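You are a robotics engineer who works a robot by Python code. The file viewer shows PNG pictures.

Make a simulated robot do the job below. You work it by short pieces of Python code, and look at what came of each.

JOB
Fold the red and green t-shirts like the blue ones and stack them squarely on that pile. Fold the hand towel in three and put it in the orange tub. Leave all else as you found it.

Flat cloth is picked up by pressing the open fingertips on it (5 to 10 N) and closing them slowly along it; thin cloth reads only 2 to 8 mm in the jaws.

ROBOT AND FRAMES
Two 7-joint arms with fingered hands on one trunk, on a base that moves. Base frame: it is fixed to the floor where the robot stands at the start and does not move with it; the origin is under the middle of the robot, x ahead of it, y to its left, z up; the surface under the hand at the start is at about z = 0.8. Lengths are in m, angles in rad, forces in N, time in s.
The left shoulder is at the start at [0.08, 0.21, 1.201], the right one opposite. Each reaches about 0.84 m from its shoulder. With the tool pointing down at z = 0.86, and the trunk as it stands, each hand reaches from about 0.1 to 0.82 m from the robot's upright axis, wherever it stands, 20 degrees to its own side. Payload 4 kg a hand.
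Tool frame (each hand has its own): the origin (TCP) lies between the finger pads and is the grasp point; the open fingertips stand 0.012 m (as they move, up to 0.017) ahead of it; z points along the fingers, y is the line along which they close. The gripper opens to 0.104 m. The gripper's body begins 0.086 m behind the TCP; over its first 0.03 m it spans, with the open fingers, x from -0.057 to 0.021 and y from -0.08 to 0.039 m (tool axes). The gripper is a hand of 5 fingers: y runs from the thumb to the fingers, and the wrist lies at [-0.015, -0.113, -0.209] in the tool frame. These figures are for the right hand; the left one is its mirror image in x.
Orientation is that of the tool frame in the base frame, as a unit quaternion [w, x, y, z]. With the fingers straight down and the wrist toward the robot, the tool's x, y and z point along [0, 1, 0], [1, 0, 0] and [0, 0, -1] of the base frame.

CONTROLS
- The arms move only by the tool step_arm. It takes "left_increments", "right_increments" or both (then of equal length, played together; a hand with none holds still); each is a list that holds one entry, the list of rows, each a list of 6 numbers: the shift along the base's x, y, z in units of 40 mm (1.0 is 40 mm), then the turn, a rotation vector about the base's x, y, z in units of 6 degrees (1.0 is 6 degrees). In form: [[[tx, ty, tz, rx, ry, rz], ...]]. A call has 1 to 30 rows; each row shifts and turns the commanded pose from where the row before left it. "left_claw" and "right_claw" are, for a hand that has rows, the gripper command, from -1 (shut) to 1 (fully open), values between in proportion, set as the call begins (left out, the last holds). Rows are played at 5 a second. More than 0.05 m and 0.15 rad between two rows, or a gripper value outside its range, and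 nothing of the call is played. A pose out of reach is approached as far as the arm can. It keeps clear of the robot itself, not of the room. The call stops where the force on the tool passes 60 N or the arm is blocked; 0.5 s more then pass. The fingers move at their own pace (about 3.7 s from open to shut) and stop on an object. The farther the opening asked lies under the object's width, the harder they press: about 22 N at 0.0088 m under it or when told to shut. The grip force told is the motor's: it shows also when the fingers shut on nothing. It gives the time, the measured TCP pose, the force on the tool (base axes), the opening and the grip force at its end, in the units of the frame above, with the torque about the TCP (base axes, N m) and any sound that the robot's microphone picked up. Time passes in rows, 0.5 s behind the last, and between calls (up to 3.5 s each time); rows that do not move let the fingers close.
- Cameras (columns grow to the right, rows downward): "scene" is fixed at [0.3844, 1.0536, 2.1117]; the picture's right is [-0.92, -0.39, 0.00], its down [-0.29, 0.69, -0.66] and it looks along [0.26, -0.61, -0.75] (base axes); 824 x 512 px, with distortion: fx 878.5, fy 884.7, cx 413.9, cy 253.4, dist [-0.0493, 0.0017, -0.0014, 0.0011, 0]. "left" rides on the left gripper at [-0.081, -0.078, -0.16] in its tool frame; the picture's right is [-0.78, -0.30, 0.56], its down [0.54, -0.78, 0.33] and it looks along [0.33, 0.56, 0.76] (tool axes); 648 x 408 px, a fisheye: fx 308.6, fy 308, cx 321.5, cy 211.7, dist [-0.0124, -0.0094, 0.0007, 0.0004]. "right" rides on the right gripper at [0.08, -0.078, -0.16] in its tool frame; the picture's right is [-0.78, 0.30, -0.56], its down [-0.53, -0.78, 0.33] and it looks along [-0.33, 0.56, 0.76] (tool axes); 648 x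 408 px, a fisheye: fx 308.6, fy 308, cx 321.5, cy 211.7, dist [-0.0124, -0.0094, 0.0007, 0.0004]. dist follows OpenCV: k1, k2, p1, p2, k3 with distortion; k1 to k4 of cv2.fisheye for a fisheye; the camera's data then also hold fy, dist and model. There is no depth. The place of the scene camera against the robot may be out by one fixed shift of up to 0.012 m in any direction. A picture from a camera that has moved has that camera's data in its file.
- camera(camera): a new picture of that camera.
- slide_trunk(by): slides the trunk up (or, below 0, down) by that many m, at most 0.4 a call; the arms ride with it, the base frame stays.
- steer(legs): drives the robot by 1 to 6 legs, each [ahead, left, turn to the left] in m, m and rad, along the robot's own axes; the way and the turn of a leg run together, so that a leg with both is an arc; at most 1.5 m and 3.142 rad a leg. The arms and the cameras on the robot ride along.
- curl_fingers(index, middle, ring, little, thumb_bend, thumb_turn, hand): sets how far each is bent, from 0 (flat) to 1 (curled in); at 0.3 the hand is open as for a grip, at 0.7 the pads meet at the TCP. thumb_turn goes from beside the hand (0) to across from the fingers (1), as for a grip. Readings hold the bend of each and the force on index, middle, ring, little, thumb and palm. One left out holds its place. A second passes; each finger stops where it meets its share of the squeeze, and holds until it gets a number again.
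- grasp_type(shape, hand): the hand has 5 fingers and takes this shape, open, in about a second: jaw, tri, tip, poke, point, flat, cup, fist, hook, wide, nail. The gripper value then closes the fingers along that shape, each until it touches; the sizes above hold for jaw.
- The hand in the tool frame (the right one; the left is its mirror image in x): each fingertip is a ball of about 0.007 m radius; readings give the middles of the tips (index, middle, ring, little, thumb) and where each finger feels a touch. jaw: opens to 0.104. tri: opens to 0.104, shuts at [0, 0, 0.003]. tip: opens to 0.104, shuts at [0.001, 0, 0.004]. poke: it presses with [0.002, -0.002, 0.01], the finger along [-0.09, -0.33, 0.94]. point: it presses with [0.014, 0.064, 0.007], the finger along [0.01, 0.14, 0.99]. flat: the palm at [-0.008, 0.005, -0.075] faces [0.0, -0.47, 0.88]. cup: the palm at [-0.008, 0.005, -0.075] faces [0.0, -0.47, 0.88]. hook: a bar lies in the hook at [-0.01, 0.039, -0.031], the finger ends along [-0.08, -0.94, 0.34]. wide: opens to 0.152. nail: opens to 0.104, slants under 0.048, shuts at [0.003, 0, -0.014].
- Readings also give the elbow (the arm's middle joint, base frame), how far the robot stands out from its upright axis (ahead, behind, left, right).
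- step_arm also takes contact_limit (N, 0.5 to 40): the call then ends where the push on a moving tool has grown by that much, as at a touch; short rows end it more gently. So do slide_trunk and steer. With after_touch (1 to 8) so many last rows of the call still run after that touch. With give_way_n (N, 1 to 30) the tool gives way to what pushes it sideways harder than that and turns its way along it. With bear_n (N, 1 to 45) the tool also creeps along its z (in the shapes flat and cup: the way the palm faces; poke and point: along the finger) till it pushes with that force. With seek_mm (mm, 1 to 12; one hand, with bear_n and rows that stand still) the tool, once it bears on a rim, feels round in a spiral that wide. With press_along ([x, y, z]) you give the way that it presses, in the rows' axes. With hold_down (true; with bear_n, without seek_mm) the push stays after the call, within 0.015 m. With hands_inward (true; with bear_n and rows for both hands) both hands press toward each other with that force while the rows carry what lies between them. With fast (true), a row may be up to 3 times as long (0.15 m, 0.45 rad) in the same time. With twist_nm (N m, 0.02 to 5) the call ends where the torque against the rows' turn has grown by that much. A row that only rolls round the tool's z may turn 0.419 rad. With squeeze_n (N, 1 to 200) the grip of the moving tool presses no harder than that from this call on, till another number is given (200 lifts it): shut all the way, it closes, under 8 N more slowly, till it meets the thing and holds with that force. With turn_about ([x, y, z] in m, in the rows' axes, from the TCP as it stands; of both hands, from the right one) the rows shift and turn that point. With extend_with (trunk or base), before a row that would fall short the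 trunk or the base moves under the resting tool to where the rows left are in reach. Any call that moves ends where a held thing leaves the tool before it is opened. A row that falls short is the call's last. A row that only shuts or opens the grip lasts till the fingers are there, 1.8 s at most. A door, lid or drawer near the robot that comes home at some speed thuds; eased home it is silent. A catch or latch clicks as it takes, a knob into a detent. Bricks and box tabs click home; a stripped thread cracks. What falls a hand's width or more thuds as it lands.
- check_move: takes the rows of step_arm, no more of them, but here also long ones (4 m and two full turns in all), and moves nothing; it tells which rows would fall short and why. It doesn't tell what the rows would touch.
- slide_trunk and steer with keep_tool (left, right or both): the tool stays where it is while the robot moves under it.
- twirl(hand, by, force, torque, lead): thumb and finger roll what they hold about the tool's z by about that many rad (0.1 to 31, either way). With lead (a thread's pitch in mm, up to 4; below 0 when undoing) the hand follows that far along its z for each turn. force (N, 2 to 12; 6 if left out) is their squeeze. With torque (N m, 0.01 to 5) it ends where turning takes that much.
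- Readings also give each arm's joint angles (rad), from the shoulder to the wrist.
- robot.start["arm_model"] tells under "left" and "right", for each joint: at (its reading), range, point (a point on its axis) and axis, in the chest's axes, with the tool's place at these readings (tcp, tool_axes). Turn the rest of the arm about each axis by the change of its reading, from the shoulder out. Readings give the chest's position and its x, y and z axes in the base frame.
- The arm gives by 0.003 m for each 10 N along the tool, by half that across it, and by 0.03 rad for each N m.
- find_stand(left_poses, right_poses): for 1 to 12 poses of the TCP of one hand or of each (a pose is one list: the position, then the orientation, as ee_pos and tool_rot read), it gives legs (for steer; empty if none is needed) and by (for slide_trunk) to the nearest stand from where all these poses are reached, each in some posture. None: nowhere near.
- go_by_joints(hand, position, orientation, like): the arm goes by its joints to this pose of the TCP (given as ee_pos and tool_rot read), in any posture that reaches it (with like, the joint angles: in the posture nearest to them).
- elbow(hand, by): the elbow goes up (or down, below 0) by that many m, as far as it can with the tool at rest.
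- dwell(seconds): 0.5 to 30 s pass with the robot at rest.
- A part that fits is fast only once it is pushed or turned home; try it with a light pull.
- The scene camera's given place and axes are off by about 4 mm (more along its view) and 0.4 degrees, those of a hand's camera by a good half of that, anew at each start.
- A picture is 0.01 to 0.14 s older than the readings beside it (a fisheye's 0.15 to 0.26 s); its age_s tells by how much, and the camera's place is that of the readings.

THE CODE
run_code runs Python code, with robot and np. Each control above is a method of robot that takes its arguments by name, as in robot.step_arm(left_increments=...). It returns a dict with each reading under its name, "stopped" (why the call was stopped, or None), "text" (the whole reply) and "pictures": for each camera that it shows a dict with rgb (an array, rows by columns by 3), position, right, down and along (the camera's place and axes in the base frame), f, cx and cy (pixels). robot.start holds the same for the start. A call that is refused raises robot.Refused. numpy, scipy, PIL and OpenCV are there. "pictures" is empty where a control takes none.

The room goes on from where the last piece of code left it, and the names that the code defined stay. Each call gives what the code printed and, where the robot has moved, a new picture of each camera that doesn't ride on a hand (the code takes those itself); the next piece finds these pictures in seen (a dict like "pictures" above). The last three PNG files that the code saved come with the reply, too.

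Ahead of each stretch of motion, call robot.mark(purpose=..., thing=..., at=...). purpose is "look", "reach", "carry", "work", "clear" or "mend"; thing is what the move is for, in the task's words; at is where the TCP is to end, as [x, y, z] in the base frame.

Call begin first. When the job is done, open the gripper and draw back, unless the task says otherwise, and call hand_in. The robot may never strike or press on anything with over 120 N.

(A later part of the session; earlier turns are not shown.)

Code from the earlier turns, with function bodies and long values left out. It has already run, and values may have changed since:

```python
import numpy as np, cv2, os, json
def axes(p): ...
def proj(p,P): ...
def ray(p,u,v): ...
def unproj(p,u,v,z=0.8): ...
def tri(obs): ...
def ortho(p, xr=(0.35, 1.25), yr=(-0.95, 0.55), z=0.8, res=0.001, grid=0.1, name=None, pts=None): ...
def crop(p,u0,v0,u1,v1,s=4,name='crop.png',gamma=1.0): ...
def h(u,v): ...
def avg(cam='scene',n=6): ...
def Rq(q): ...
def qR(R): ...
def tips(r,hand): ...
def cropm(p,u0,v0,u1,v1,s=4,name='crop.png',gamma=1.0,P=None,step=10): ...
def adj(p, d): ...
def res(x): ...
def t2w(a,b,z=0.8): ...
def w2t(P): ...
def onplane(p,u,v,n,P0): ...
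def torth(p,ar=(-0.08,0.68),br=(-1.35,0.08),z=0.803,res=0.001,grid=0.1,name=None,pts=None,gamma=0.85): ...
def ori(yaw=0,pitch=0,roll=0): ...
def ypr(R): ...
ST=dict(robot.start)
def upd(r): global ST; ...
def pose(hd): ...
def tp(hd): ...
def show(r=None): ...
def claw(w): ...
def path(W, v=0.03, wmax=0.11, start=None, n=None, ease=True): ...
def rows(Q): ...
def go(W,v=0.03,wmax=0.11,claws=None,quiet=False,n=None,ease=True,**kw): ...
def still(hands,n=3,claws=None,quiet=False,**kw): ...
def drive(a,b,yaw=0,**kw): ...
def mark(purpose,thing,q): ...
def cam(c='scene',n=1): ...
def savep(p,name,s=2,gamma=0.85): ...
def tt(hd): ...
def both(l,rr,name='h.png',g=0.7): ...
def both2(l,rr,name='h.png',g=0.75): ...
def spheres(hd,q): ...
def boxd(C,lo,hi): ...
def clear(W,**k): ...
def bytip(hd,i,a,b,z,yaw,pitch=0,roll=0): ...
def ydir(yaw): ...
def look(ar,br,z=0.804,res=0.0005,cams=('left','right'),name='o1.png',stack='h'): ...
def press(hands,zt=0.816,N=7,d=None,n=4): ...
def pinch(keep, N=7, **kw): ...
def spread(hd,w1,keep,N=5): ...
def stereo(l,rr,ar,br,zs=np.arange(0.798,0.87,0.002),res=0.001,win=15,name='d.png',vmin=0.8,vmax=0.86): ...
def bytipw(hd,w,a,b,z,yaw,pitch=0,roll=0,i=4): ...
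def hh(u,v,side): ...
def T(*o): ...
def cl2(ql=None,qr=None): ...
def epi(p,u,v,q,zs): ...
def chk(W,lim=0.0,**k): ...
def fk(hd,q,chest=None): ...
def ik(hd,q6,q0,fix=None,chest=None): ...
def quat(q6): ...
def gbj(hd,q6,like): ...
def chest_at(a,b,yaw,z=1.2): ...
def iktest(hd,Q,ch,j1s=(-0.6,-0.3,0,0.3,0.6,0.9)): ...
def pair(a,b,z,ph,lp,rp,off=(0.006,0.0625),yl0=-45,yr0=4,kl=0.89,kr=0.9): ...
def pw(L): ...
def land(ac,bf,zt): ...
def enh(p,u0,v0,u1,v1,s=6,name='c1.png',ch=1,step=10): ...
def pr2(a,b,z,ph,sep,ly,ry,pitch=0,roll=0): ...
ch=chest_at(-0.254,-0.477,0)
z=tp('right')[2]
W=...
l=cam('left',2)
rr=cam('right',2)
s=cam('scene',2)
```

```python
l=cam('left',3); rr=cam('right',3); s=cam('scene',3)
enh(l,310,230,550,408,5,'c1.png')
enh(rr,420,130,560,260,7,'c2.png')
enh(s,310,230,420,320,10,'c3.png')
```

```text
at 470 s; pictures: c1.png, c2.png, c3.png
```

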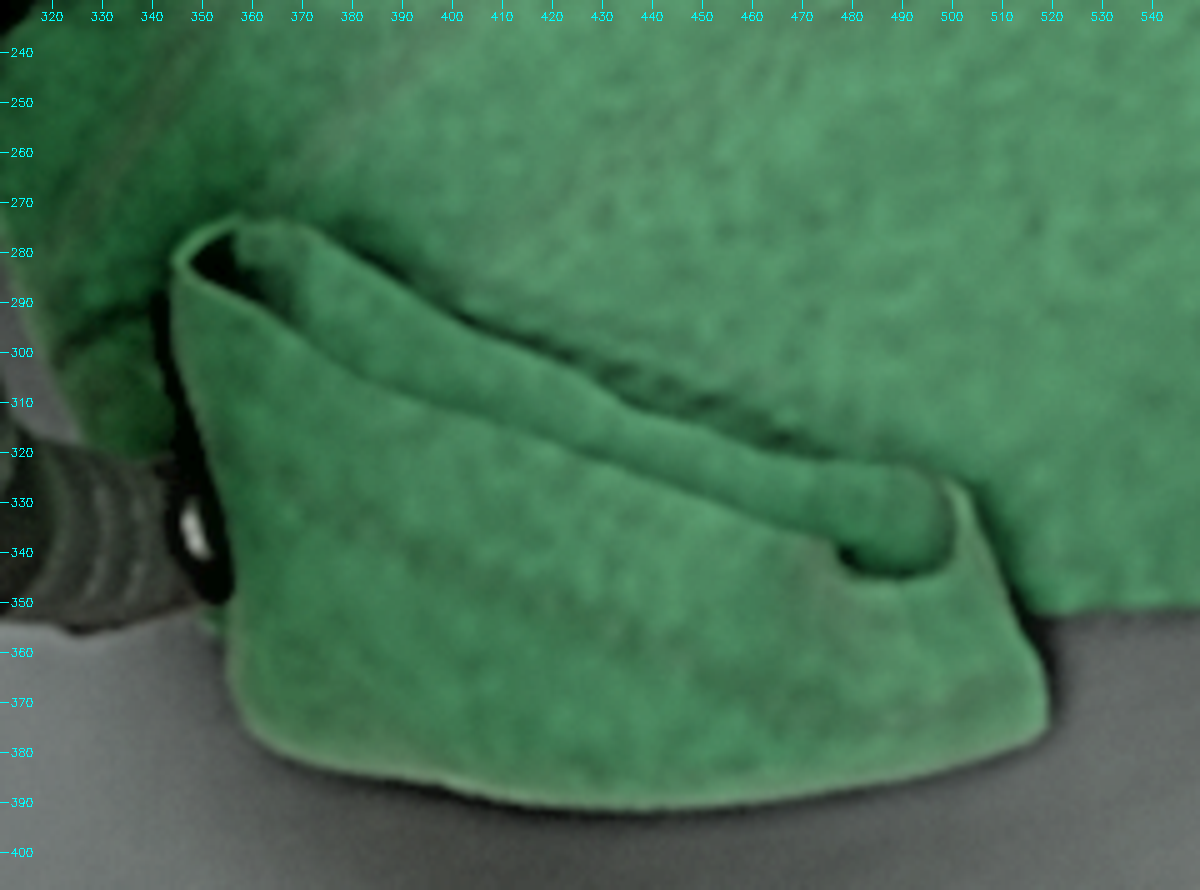

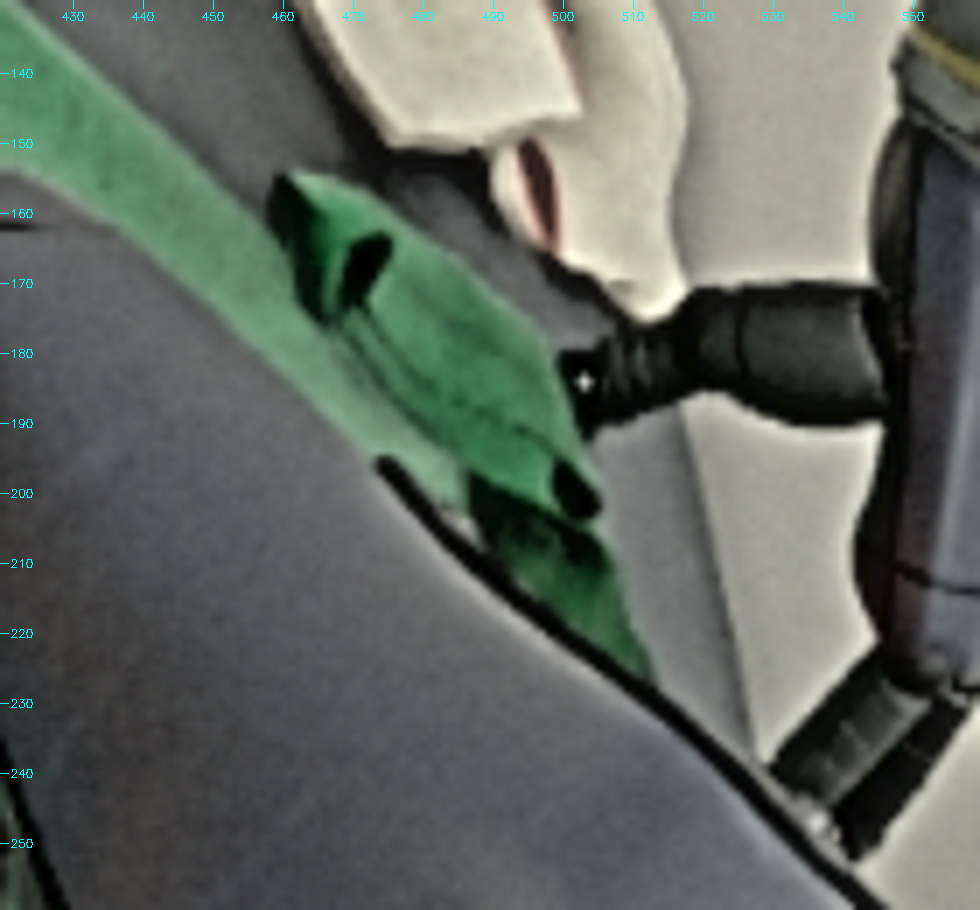

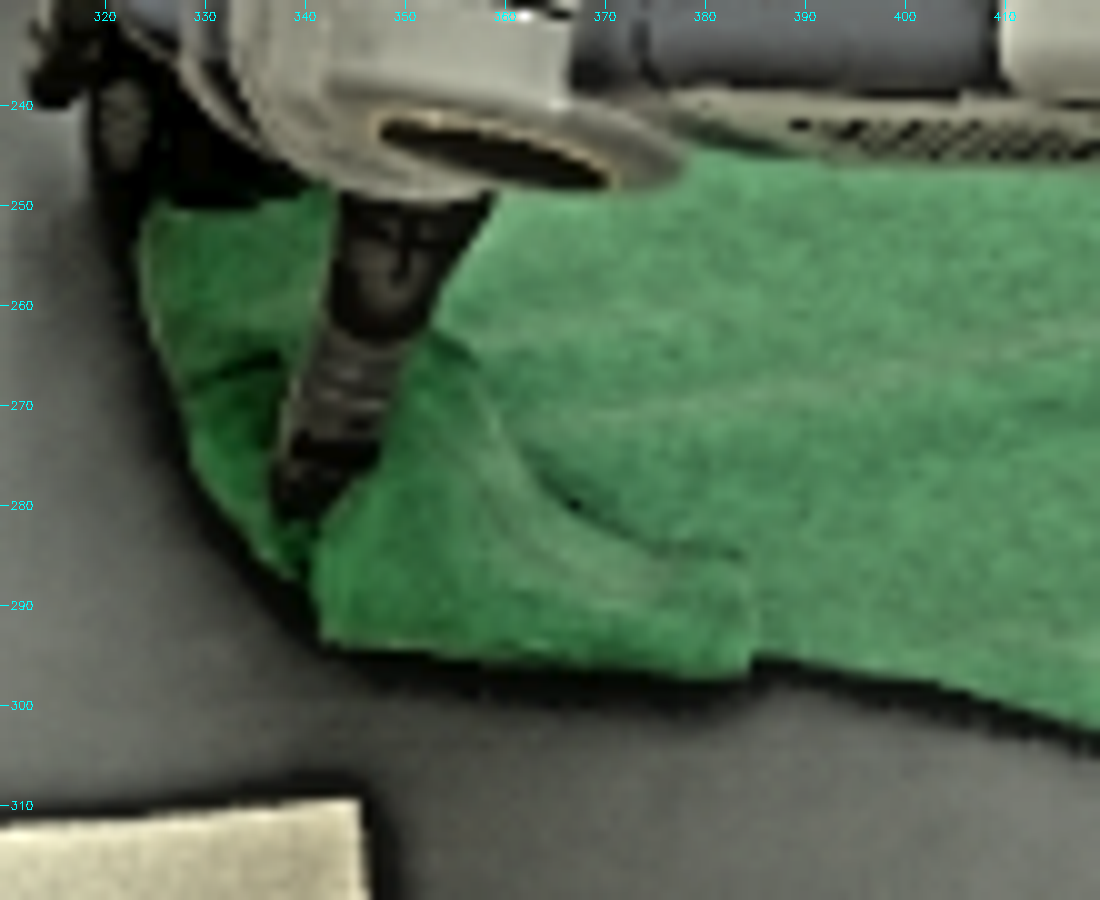

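```python
print('cuff top corner',T((l,345,282),(rr,505,201)),T((l,357,273),(rr,503,204)))
print('cuff low corner',T((l,502,326),(rr,466,176)),T((l,502,326),(s,384,285)))
print('fold near end',T((l,518,375),(rr,460,155)),T((l,518,375),(s,384,297)))
print('fold far end',T((l,361,377),(s,342,293)))
print('cuff mid',T((l,420,320),(rr,485,188)))
torth(s,ar=(0.0,0.52),br=(-0.76,-0.24),z=0.804,res=0.0006,grid=0.05,name='o.png',gamma=0.7)
look((0.0,0.52),(-0.76,-0.24),z=0.805,res=0.0007)
```

```text
cuff top corner (array([ 0.4119, -0.3631,  0.8291]), [0.0023, 0.0023]) (array([ 0.407 , -0.3681,  0.826 ]), [0.0013, 0.0013])
cuff low corner (array([ 0.3409, -0.3372,  0.8036]), [0.0028, 0.0028]) (array([ 0.3363, -0.3364,  0.8148]), [0.0002, 0.0002])
fold near end (array([ 0.3304, -0.3117,  0.8072]), [0.0001, 0.0001]) (array([ 0.3301, -0.3122,  0.8094]), [0.0003, 0.0003])
fold far end (array([ 0.415 , -0.306 ,  0.8114]), [0.0053, 0.0053])
cuff mid (array([ 0.382 , -0.343 ,  0.8105]), [0.0018, 0.0018])
at 470 s; pictures: o.png, o1.png
```

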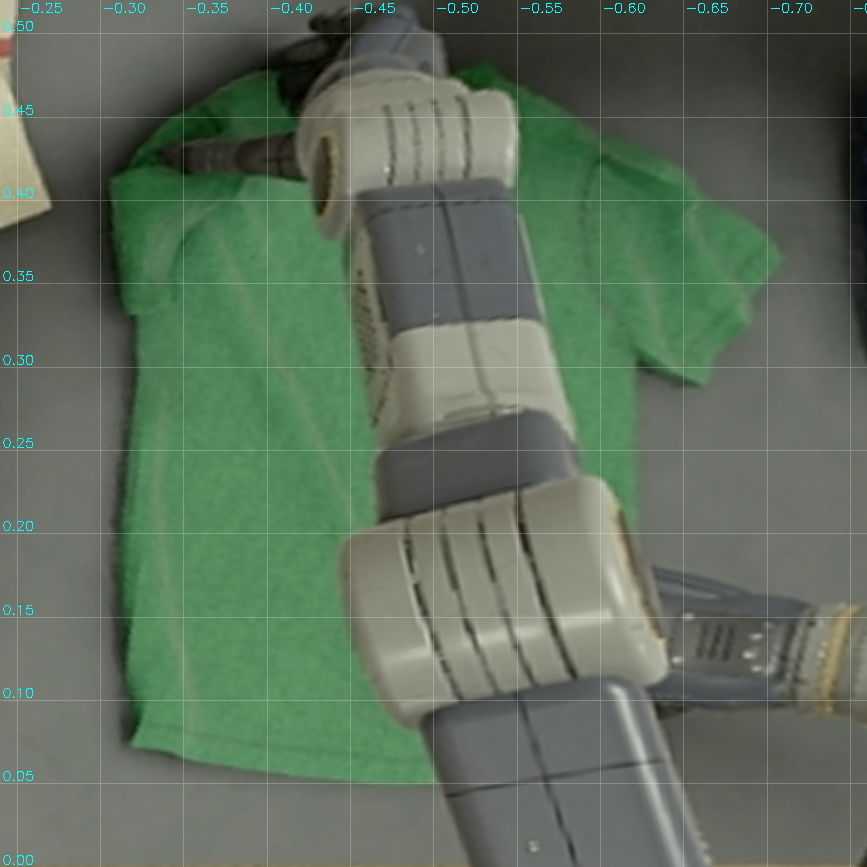

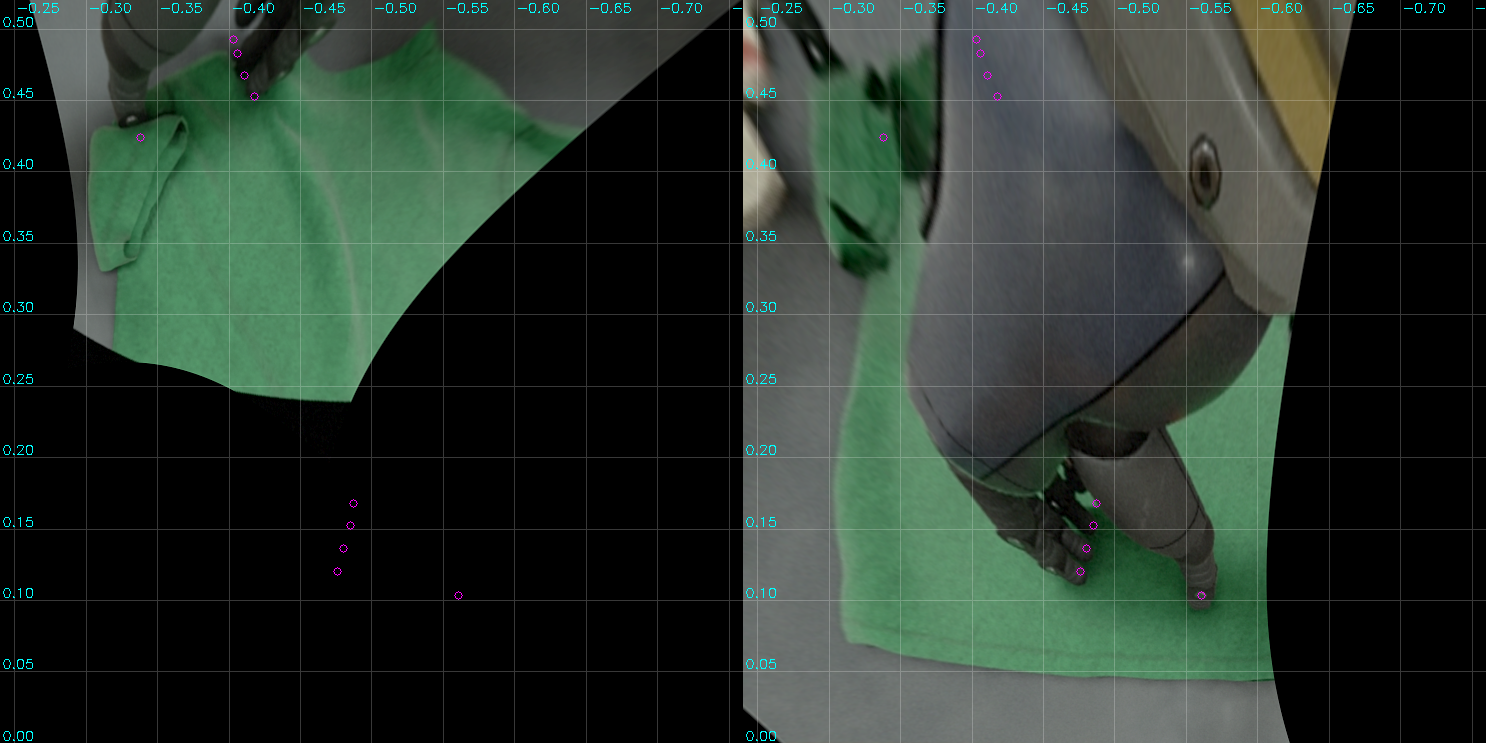

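```python
z=tp('right')[2]
W={'left':[(0.446,-0.378,0.85,-67,0,16),(0.42,-0.37,0.885,-72,0,12),(0.368,-0.352,0.88,-80,0,6)],
   'right':[(0.111,-0.519,z,75.3,0,0),(0.102,-0.520,z,76,0,0),(0.091,-0.521,z,77,0,0)]}
if chk(W,v=0.016):
    mark('reach','green t-shirt',W['left'][-1])
    go(W,v=0.016,claws={'left':claw(0.034)})
l=cam('left',2); rr=cam('right',2); both2(l,rr)
s=cam('scene',2); torth(s,ar=(-0.02,0.52),br=(-0.76,-0.24),z=0.804,res=0.0006,grid=0.05,name='o.png',gamma=0.7)
look((0.0,0.52),(-0.76,-0.24),z=0.805,res=0.0007)
```

```text
clear {'left': {'shelf': np.float64(0.114), 'wall': np.float64(0.1), 'table': np.float64(0.007)}, 'right': {'shelf': np.float64(0.224), 'wall': np.float64(0.419), 'table': np.float64(-0.002)}, 'hands': np.float64(0.163)}
10 rows: every row is in reach
stopped: None t 472.2
left [ 0.3678 -0.352   0.8799] [-80.1   0.1   6.1] F [-0.7, -1.4, -0.4] open 0.0335 grip 0.0 ff [0.1, 0.0, 0.0, 0.0, 0.0, 0.0] elb [ 0.09 -0.13  1.22]
right [ 0.091  -0.5202  0.8132] [77.  -0.2 -0.3] F [0.8, 0.9, 4.9] open 0.0694 grip 0.0 ff [0.0, 0.1, 0.1, 0.0, 0.1, 0.1] elb [ 0.03 -0.9   1.16]
base [-0.254 -0.477] -0.4 chest z 1.1968
at 472 s; pictures: scene, h.png, o.png, o1.png
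```

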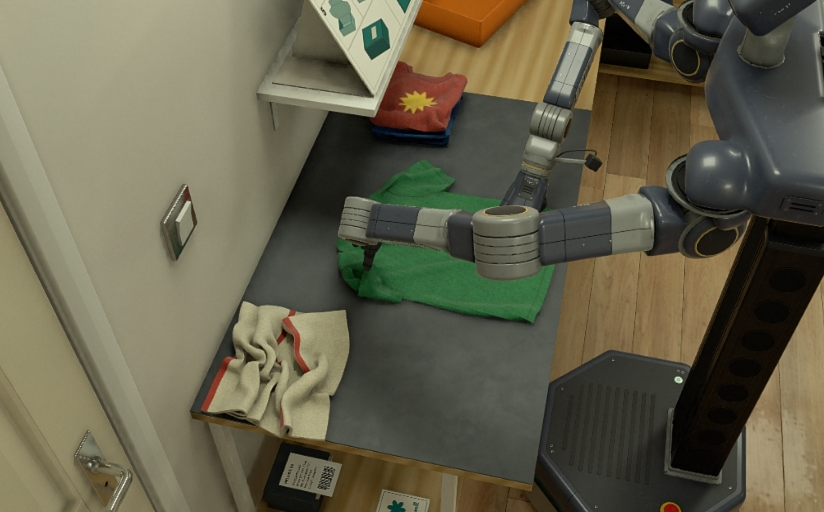

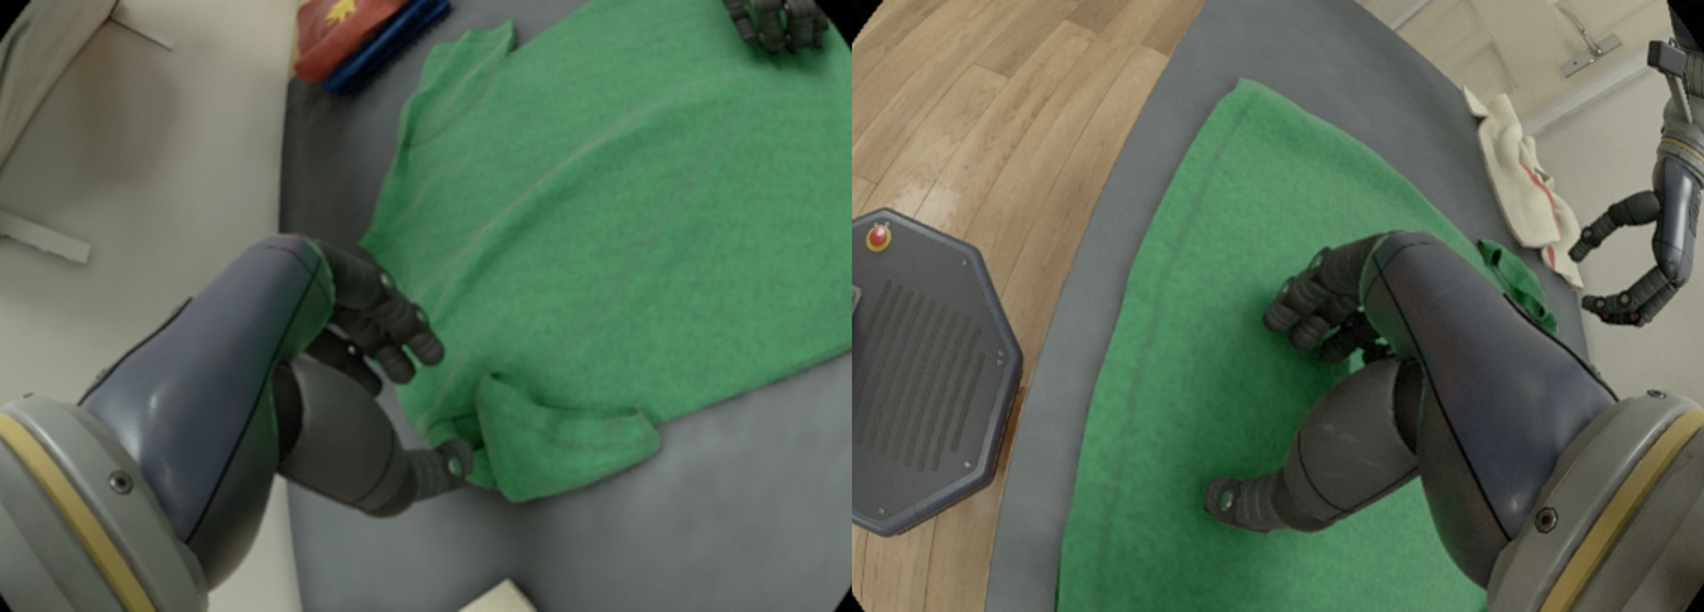

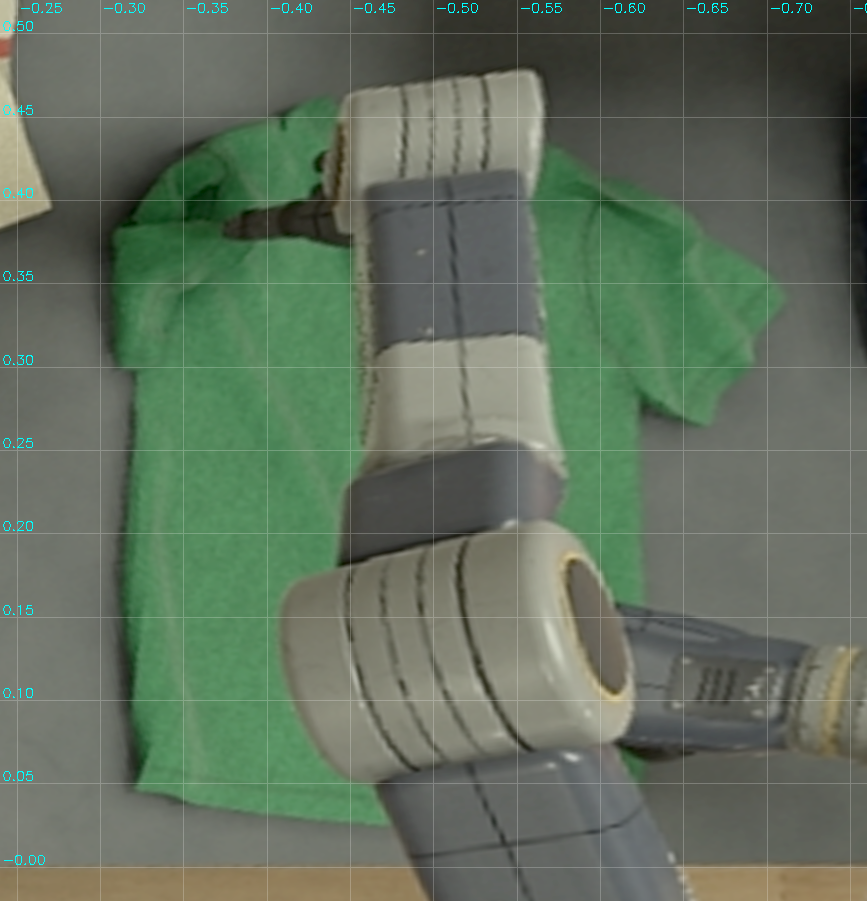

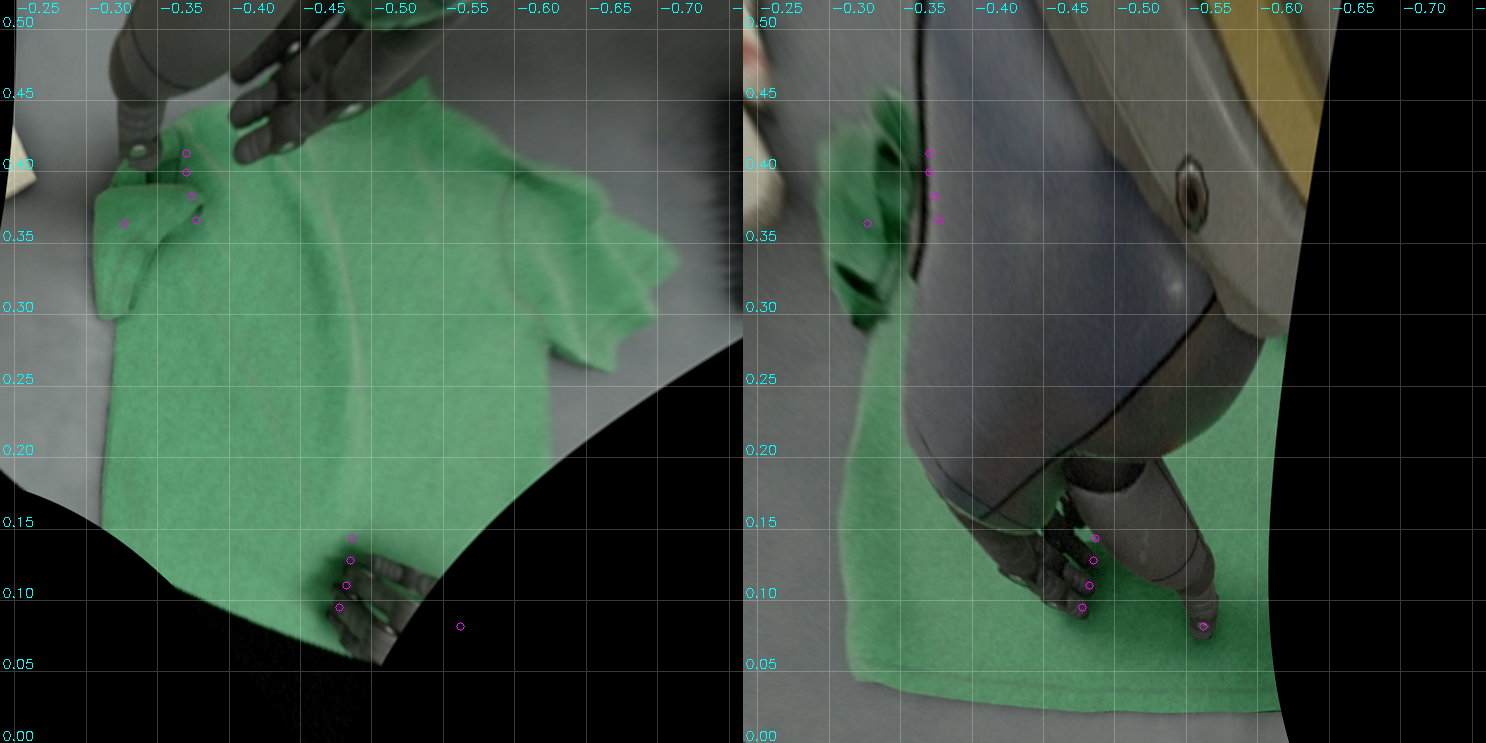

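```python
Lq=bytipw('left',0.034,0.364,-0.336,0.8128,-86,2,0); print(np.round(Lq,4))
W={'left':[(0.367,-0.354,0.876,-81,0,5),(0.366,-0.358,0.86,-84,1,2),(Lq[0],Lq[1],0.845,*Lq[3:])],
   'right':[(0.089,-0.512,0.852,79,0,0),(0.068,-0.41,0.872,87,0,0),(0.06,-0.343,0.845,92,0,0)]}
if chk(W,v=0.025):
    mark('reach','green t-shirt',(0.06,-0.343,0.813))
    go(W,v=0.025,claws={'right':claw(0.026)})
print(ST['right_joint angles'])
l=cam('left',2); rr=cam('right',2); both2(l,rr)
look([(0.25,0.5),(-0.03,0.22)],(-0.48,-0.24),z=0.81,res=0.0004)
```

```text
[  0.3657  -0.3598   0.8166 -86.       2.       0.    ]
clear {'left': {'shelf': np.float64(0.131), 'wall': np.float64(0.163), 'table': np.float64(0.03)}, 'right': {'shelf': np.float64(0.234), 'wall': np.float64(0.444), 'table': np.float64(-0.002)}, 'hands': np.float64(0.147)}
11 rows: every row is in reach
stopped: None t 475.7
left [ 0.3656 -0.3602  0.8449] [-86.    1.7  -0.1] F [1.3, -0.7, -0.8] open 0.0335 grip 0.1 ff [0.0, 0.0, 0.1, 0.0, 0.0, 0.1] elb [ 0.11 -0.16  1.18]
right [ 0.0596 -0.3432  0.8435] [92.2 -0.2  0.1] F [-1.0, -0.7, 0.9] open 0.0251 grip 0.1 ff [0.0, 0.1, 0.0, 0.1, 0.0, 0.0] elb [ 0.12 -0.74  1.16]
base [-0.254 -0.477] -0.4 chest z 1.196
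[0.091, 1.412, -1.958, 1.686, 1.299, -0.569, 0.087]
at 476 s; pictures: scene, h.png, o1.png
```

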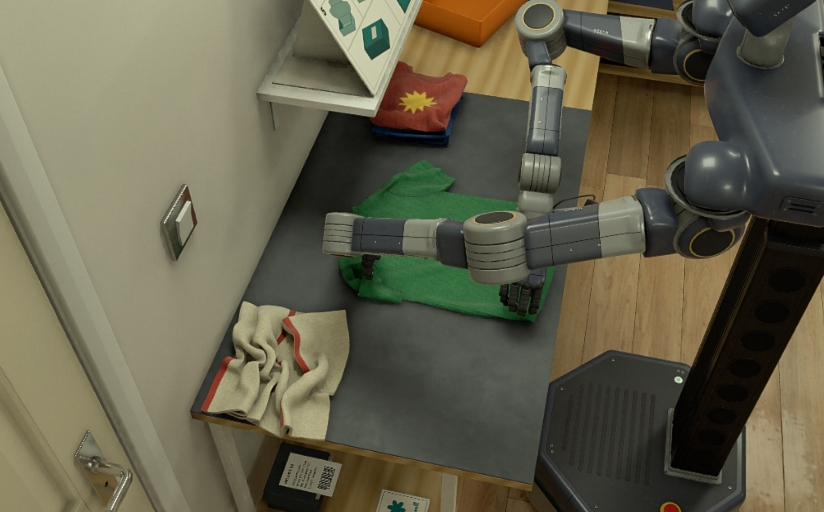

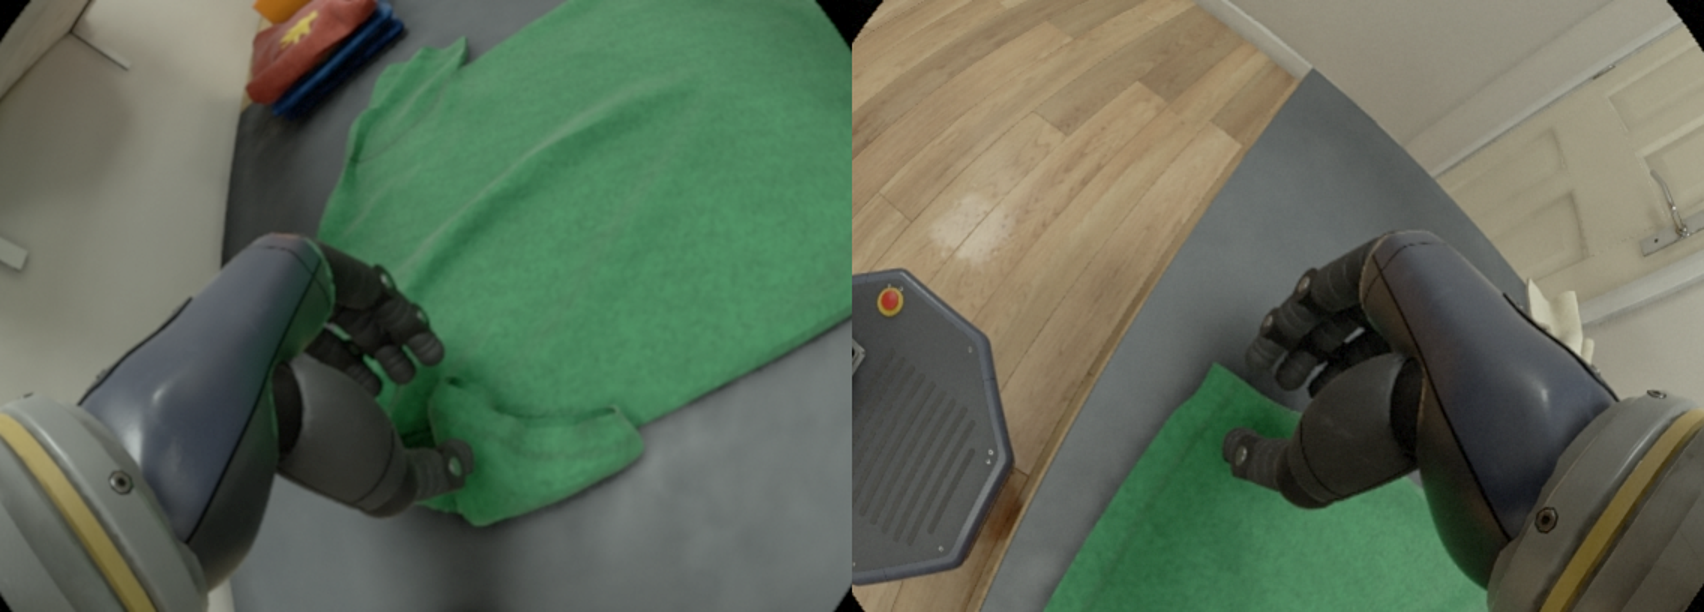

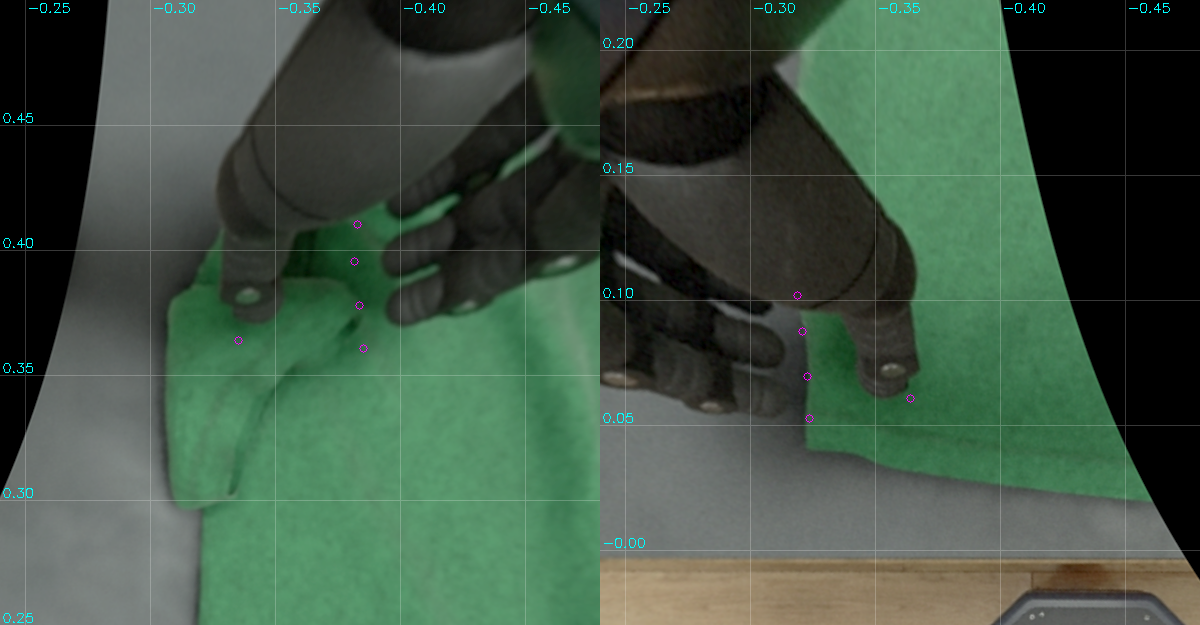

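```python
def pinch0(hd,k):
    y=pose(hd)[1].apply([0,1,0]); w=ST[hd+'_opening']; m=max(1,int(np.ceil(w/0.0056)))
    st_=k*y*w/2/m/0.04
    r=upd(robot.step_arm(**{hd+'_increments':[[[float(st_[0]),float(st_[1]),float(st_[2]),0,0,0]]*m+[[0]*6]*2],hd+'_claw':-1})); show(r); return r
W={'left':[(0.3665,-0.367,0.832,-86,2,0),(0.367,-0.368,0.8168,-86,2,0)],'right':[(0.06,-0.342,0.83,92,0,0),(0.06,-0.342,0.818,92,0,0)]}
mark('work','green t-shirt',(0.367,-0.351,0.817))
go(W,n=4)
l=cam('left',2)
pinch0('left',-1)
r=press(['right'],0.813,N=6,n=2)
pinch({'right':-1},N=6)
l2=cam('left',2); rr=cam('right',2); both2(l2,rr); savep(l,'c1.png',1)
```

```text
stopped: None t 476.8
left [ 0.3674 -0.3682  0.8178] [-86.1   1.7  -0.1] F [-0.3, 1.0, 2.8] open 0.0335 grip 0.0 ff [0.0, 0.0, 0.1, 0.0, 0.0, 0.0] elb [ 0.11 -0.17  1.16]
right [ 0.0605 -0.3418  0.8179] [92.2 -0.3  0.1] F [-0.3, 0.6, 0.5] open 0.0251 grip 0.1 ff [0.1, 0.0, 0.0, 0.0, 0.0, 0.1] elb [ 0.12 -0.73  1.14]
base [-0.254 -0.477] -0.4 chest z 1.1961
stopped: None t 480.0
left [ 0.3665 -0.3528  0.8184] [-86.1   2.3  -0. ] F [0.6, -0.7, 4.2] open 0.0 grip 22.2 ff [0.0, 0.0, 0.0, 0.0, 0.1, 0.0] elb [ 0.11 -0.16  1.15]
right [ 0.0602 -0.3421  0.8182] [92.2 -0.2  0.1] F [-0.2, 0.6, 0.5] open 0.0251 grip 0.0 ff [0.0, 0.0, 0.0, 0.0, 0.1, 0.0] elb [ 0.12 -0.73  1.14]
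base [-0.254 -0.477] -0.4 chest z 1.196
stopped: None t 483.3
left [ 0.3657 -0.352   0.8173] [-86.1   2.2  -0.1] F [0.3, -0.4, 2.9] open 0.0 grip 21.9 ff [0.0, 0.1, 0.0, 0.1, 0.1, 0.1] elb [ 0.11 -0.16  1.15]
right [ 0.0608 -0.3547  0.814 ] [92.2 -0.1  0.1] F [0.9, 0.6, 6.4] open 0.0 grip 21.9 ff [0.1, 0.1, 0.1, 0.0, 0.0, 0.0] elb [ 0.12 -0.74  1.14]
base [-0.254 -0.477] -0.4 chest z 1.196
at 483 s; pictures: scene, h.png, c1.png
```

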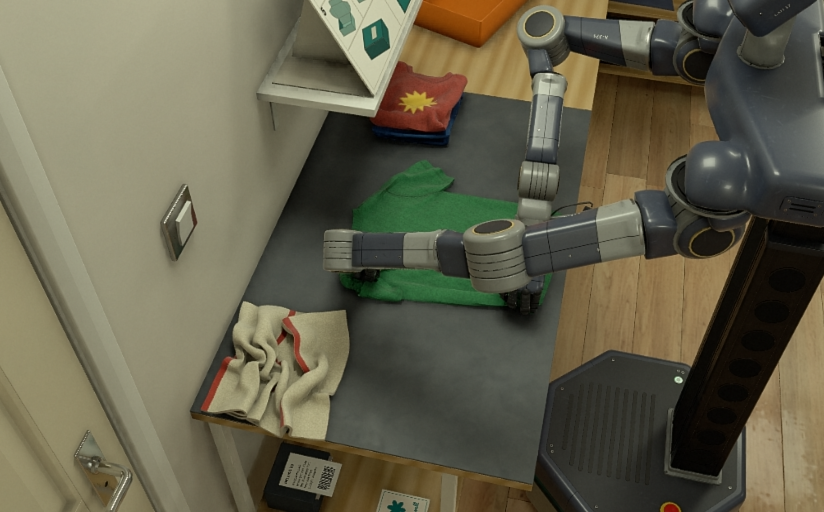

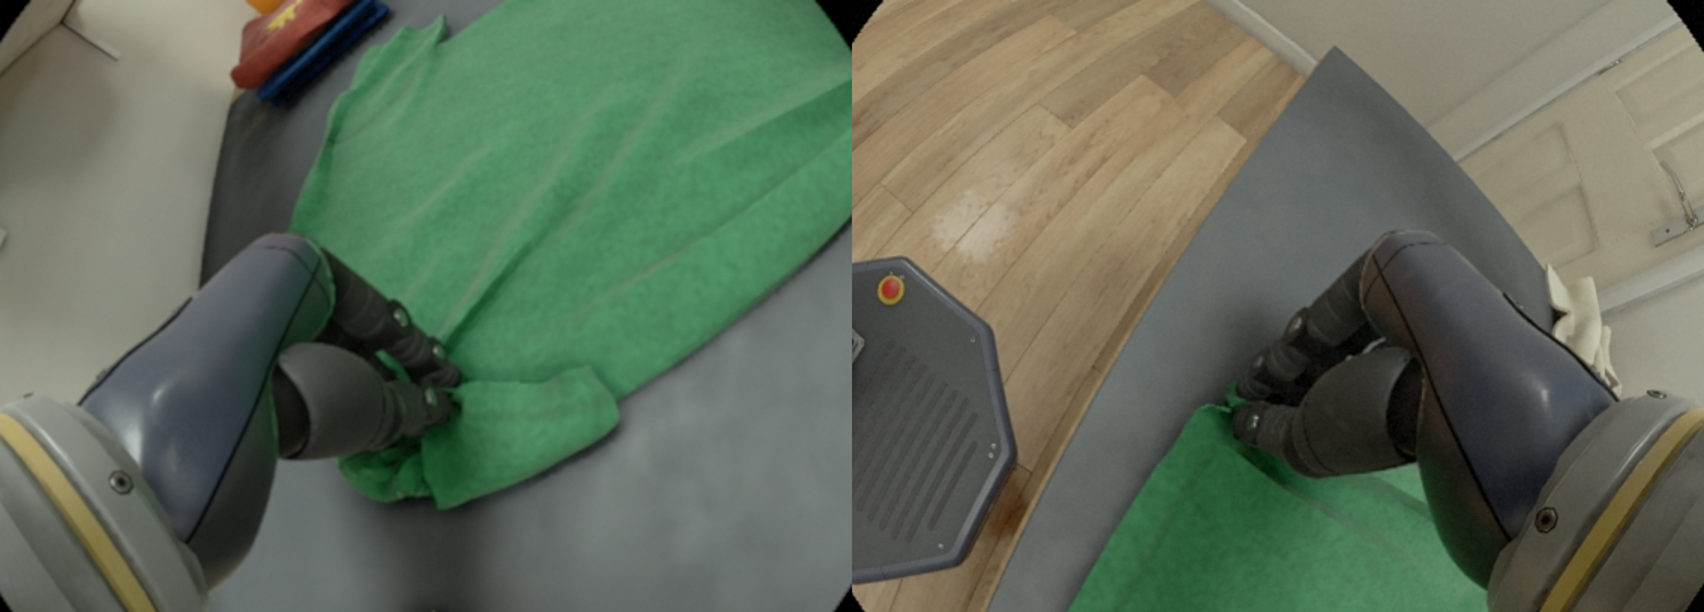

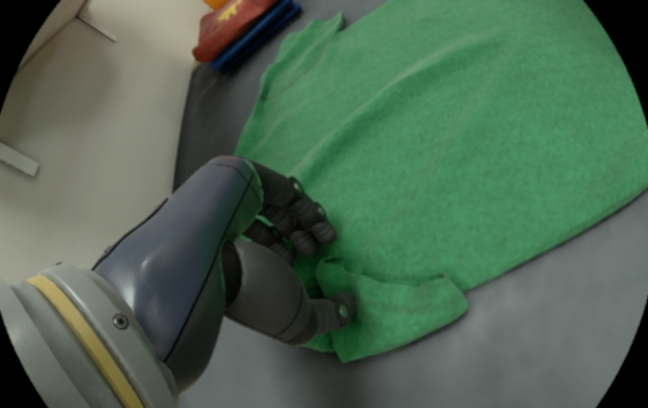

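```python
W={'left':[(0.366,-0.355,0.84,-86,4,0),(0.366,-0.372,0.868,-85,10,0)],'right':[(0.061,-0.355,0.826,92,-1,0),(0.061,-0.36,0.84,92,-5,0)]}
mark('work','green t-shirt',(0.365,-0.51,0.83))
go(W,v=0.014)
l=cam('left',2); rr=cam('right',2); both2(l,rr)
s=cam('scene',2); torth(s,ar=(-0.02,0.52),br=(-0.76,-0.24),z=0.804,res=0.0006,grid=0.05,name='o.png',gamma=0.7)
```

```text
stopped: None t 485.4
left [ 0.3659 -0.3713  0.8677] [-84.9   9.9   0.2] F [-0.9, 0.4, -2.0] open 0.0 grip 21.6 ff [0.1, 0.0, 0.0, 0.0, 0.1, 0.0] elb [ 0.1  -0.14  1.17]
right [ 0.0609 -0.361   0.837 ] [91.7 -4.7 -0.2] F [1.0, -1.0, 0.8] open 0.0 grip 21.9 ff [0.0, 0.1, 0.1, 0.0, 0.0, 0.0] elb [ 0.12 -0.74  1.16]
base [-0.254 -0.477] -0.4 chest z 1.196
at 485 s; pictures: scene, h.png, o.png
```

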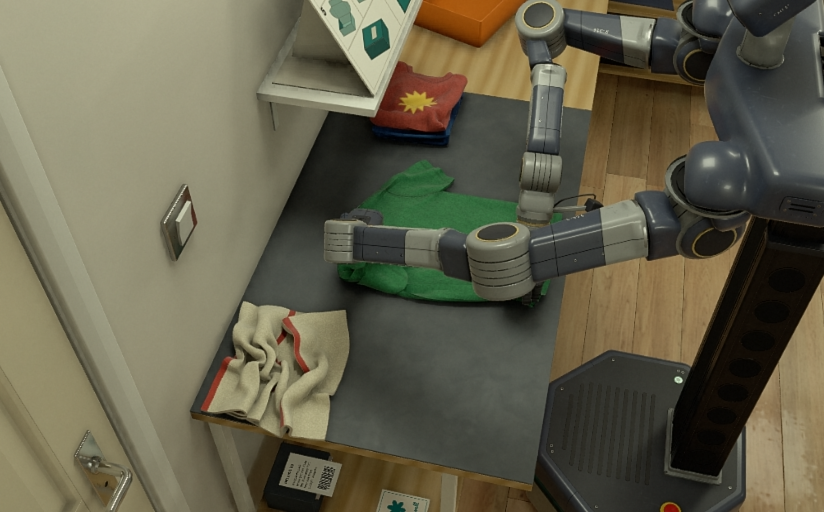

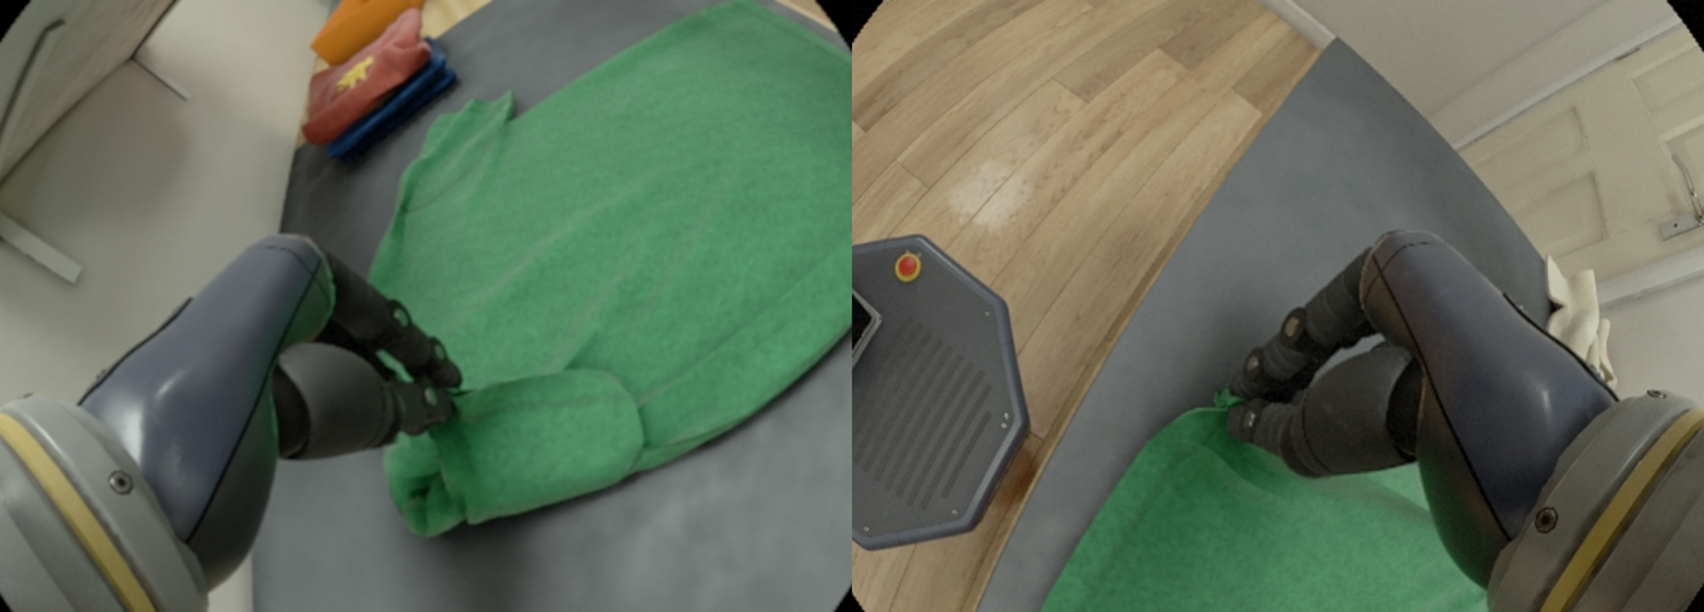

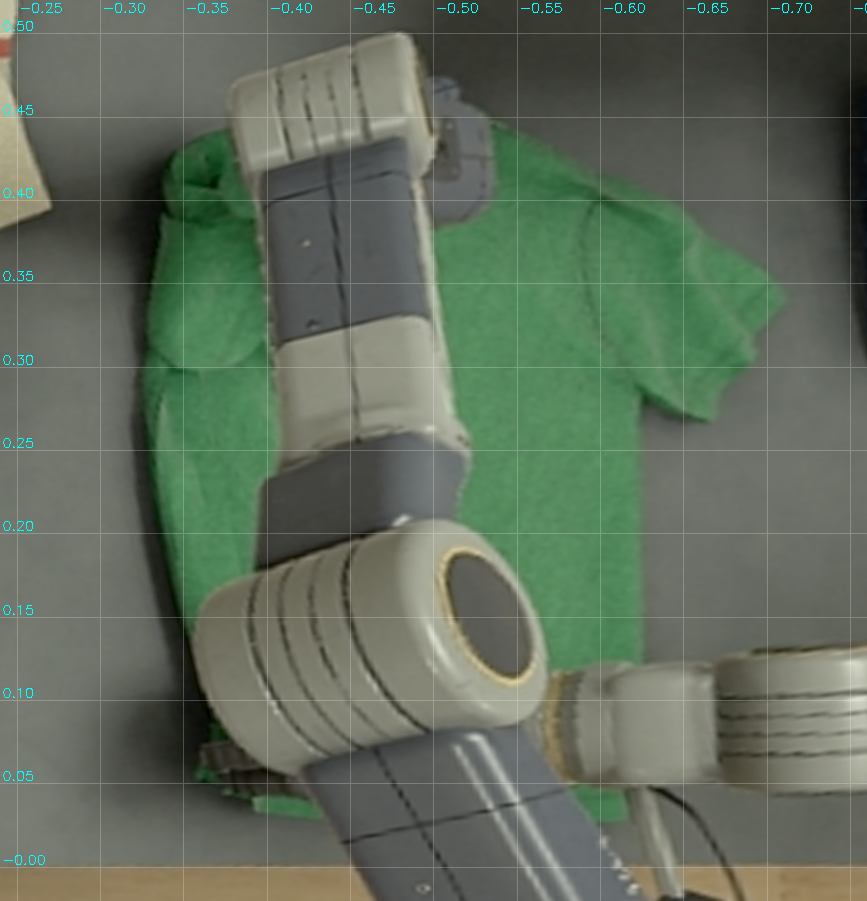

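```python
W={'left':[(0.368,-0.395,0.915,-85,18,0),(0.369,-0.445,0.915,-84,28,0),(0.368,-0.49,0.865,-84,37,0),(0.367,-0.51,0.838,-84,40,0)],
   'right':[(0.059,-0.366,0.856,92,-10,0),(0.057,-0.38,0.855,92,-15,0),(0.057,-0.388,0.84,92,-19,0),(0.057,-0.392,0.83,92,-20,0)]}
if chk(W,v=0.016):
    go(W,v=0.016)
l=cam('left',2); rr=cam('right',2); both2(l,rr)
s=cam('scene',2); torth(s,ar=(-0.02,0.52),br=(-0.76,-0.24),z=0.808,res=0.0006,grid=0.05,name='o.png',gamma=0.7)
look((0.0,0.52),(-0.7,-0.3),z=0.81,res=0.0006)
```

```text
clear {'left': {'shelf': np.float64(0.077), 'wall': np.float64(0.167), 'table': np.float64(0.027)}, 'right': {'shelf': np.float64(0.24), 'wall': np.float64(0.457), 'table': np.float64(0.011)}, 'hands': np.float64(0.12)}
15 rows: every row is in reach
stopped: None t 489.5
left [ 0.3668 -0.5105  0.8374] [-84.1  39.6  -0.1] F [0.4, 0.0, -1.0] open 0.0 grip 21.7 ff [0.0, 0.1, 0.0, 0.0, 0.0, 0.1] elb [ 0.1  -0.23  1.06]
right [ 0.0567 -0.3922  0.8303] [ 91.8 -20.1   0.1] F [-1.1, -1.0, 1.3] open 0.0 grip 21.4 ff [0.1, 0.0, 0.0, 0.0, 0.0, 0.0] elb [ 0.13 -0.7   1.18]
base [-0.254 -0.477] -0.4 chest z 1.1963
at 490 s; pictures: scene, h.png, o.png, o1.png
```

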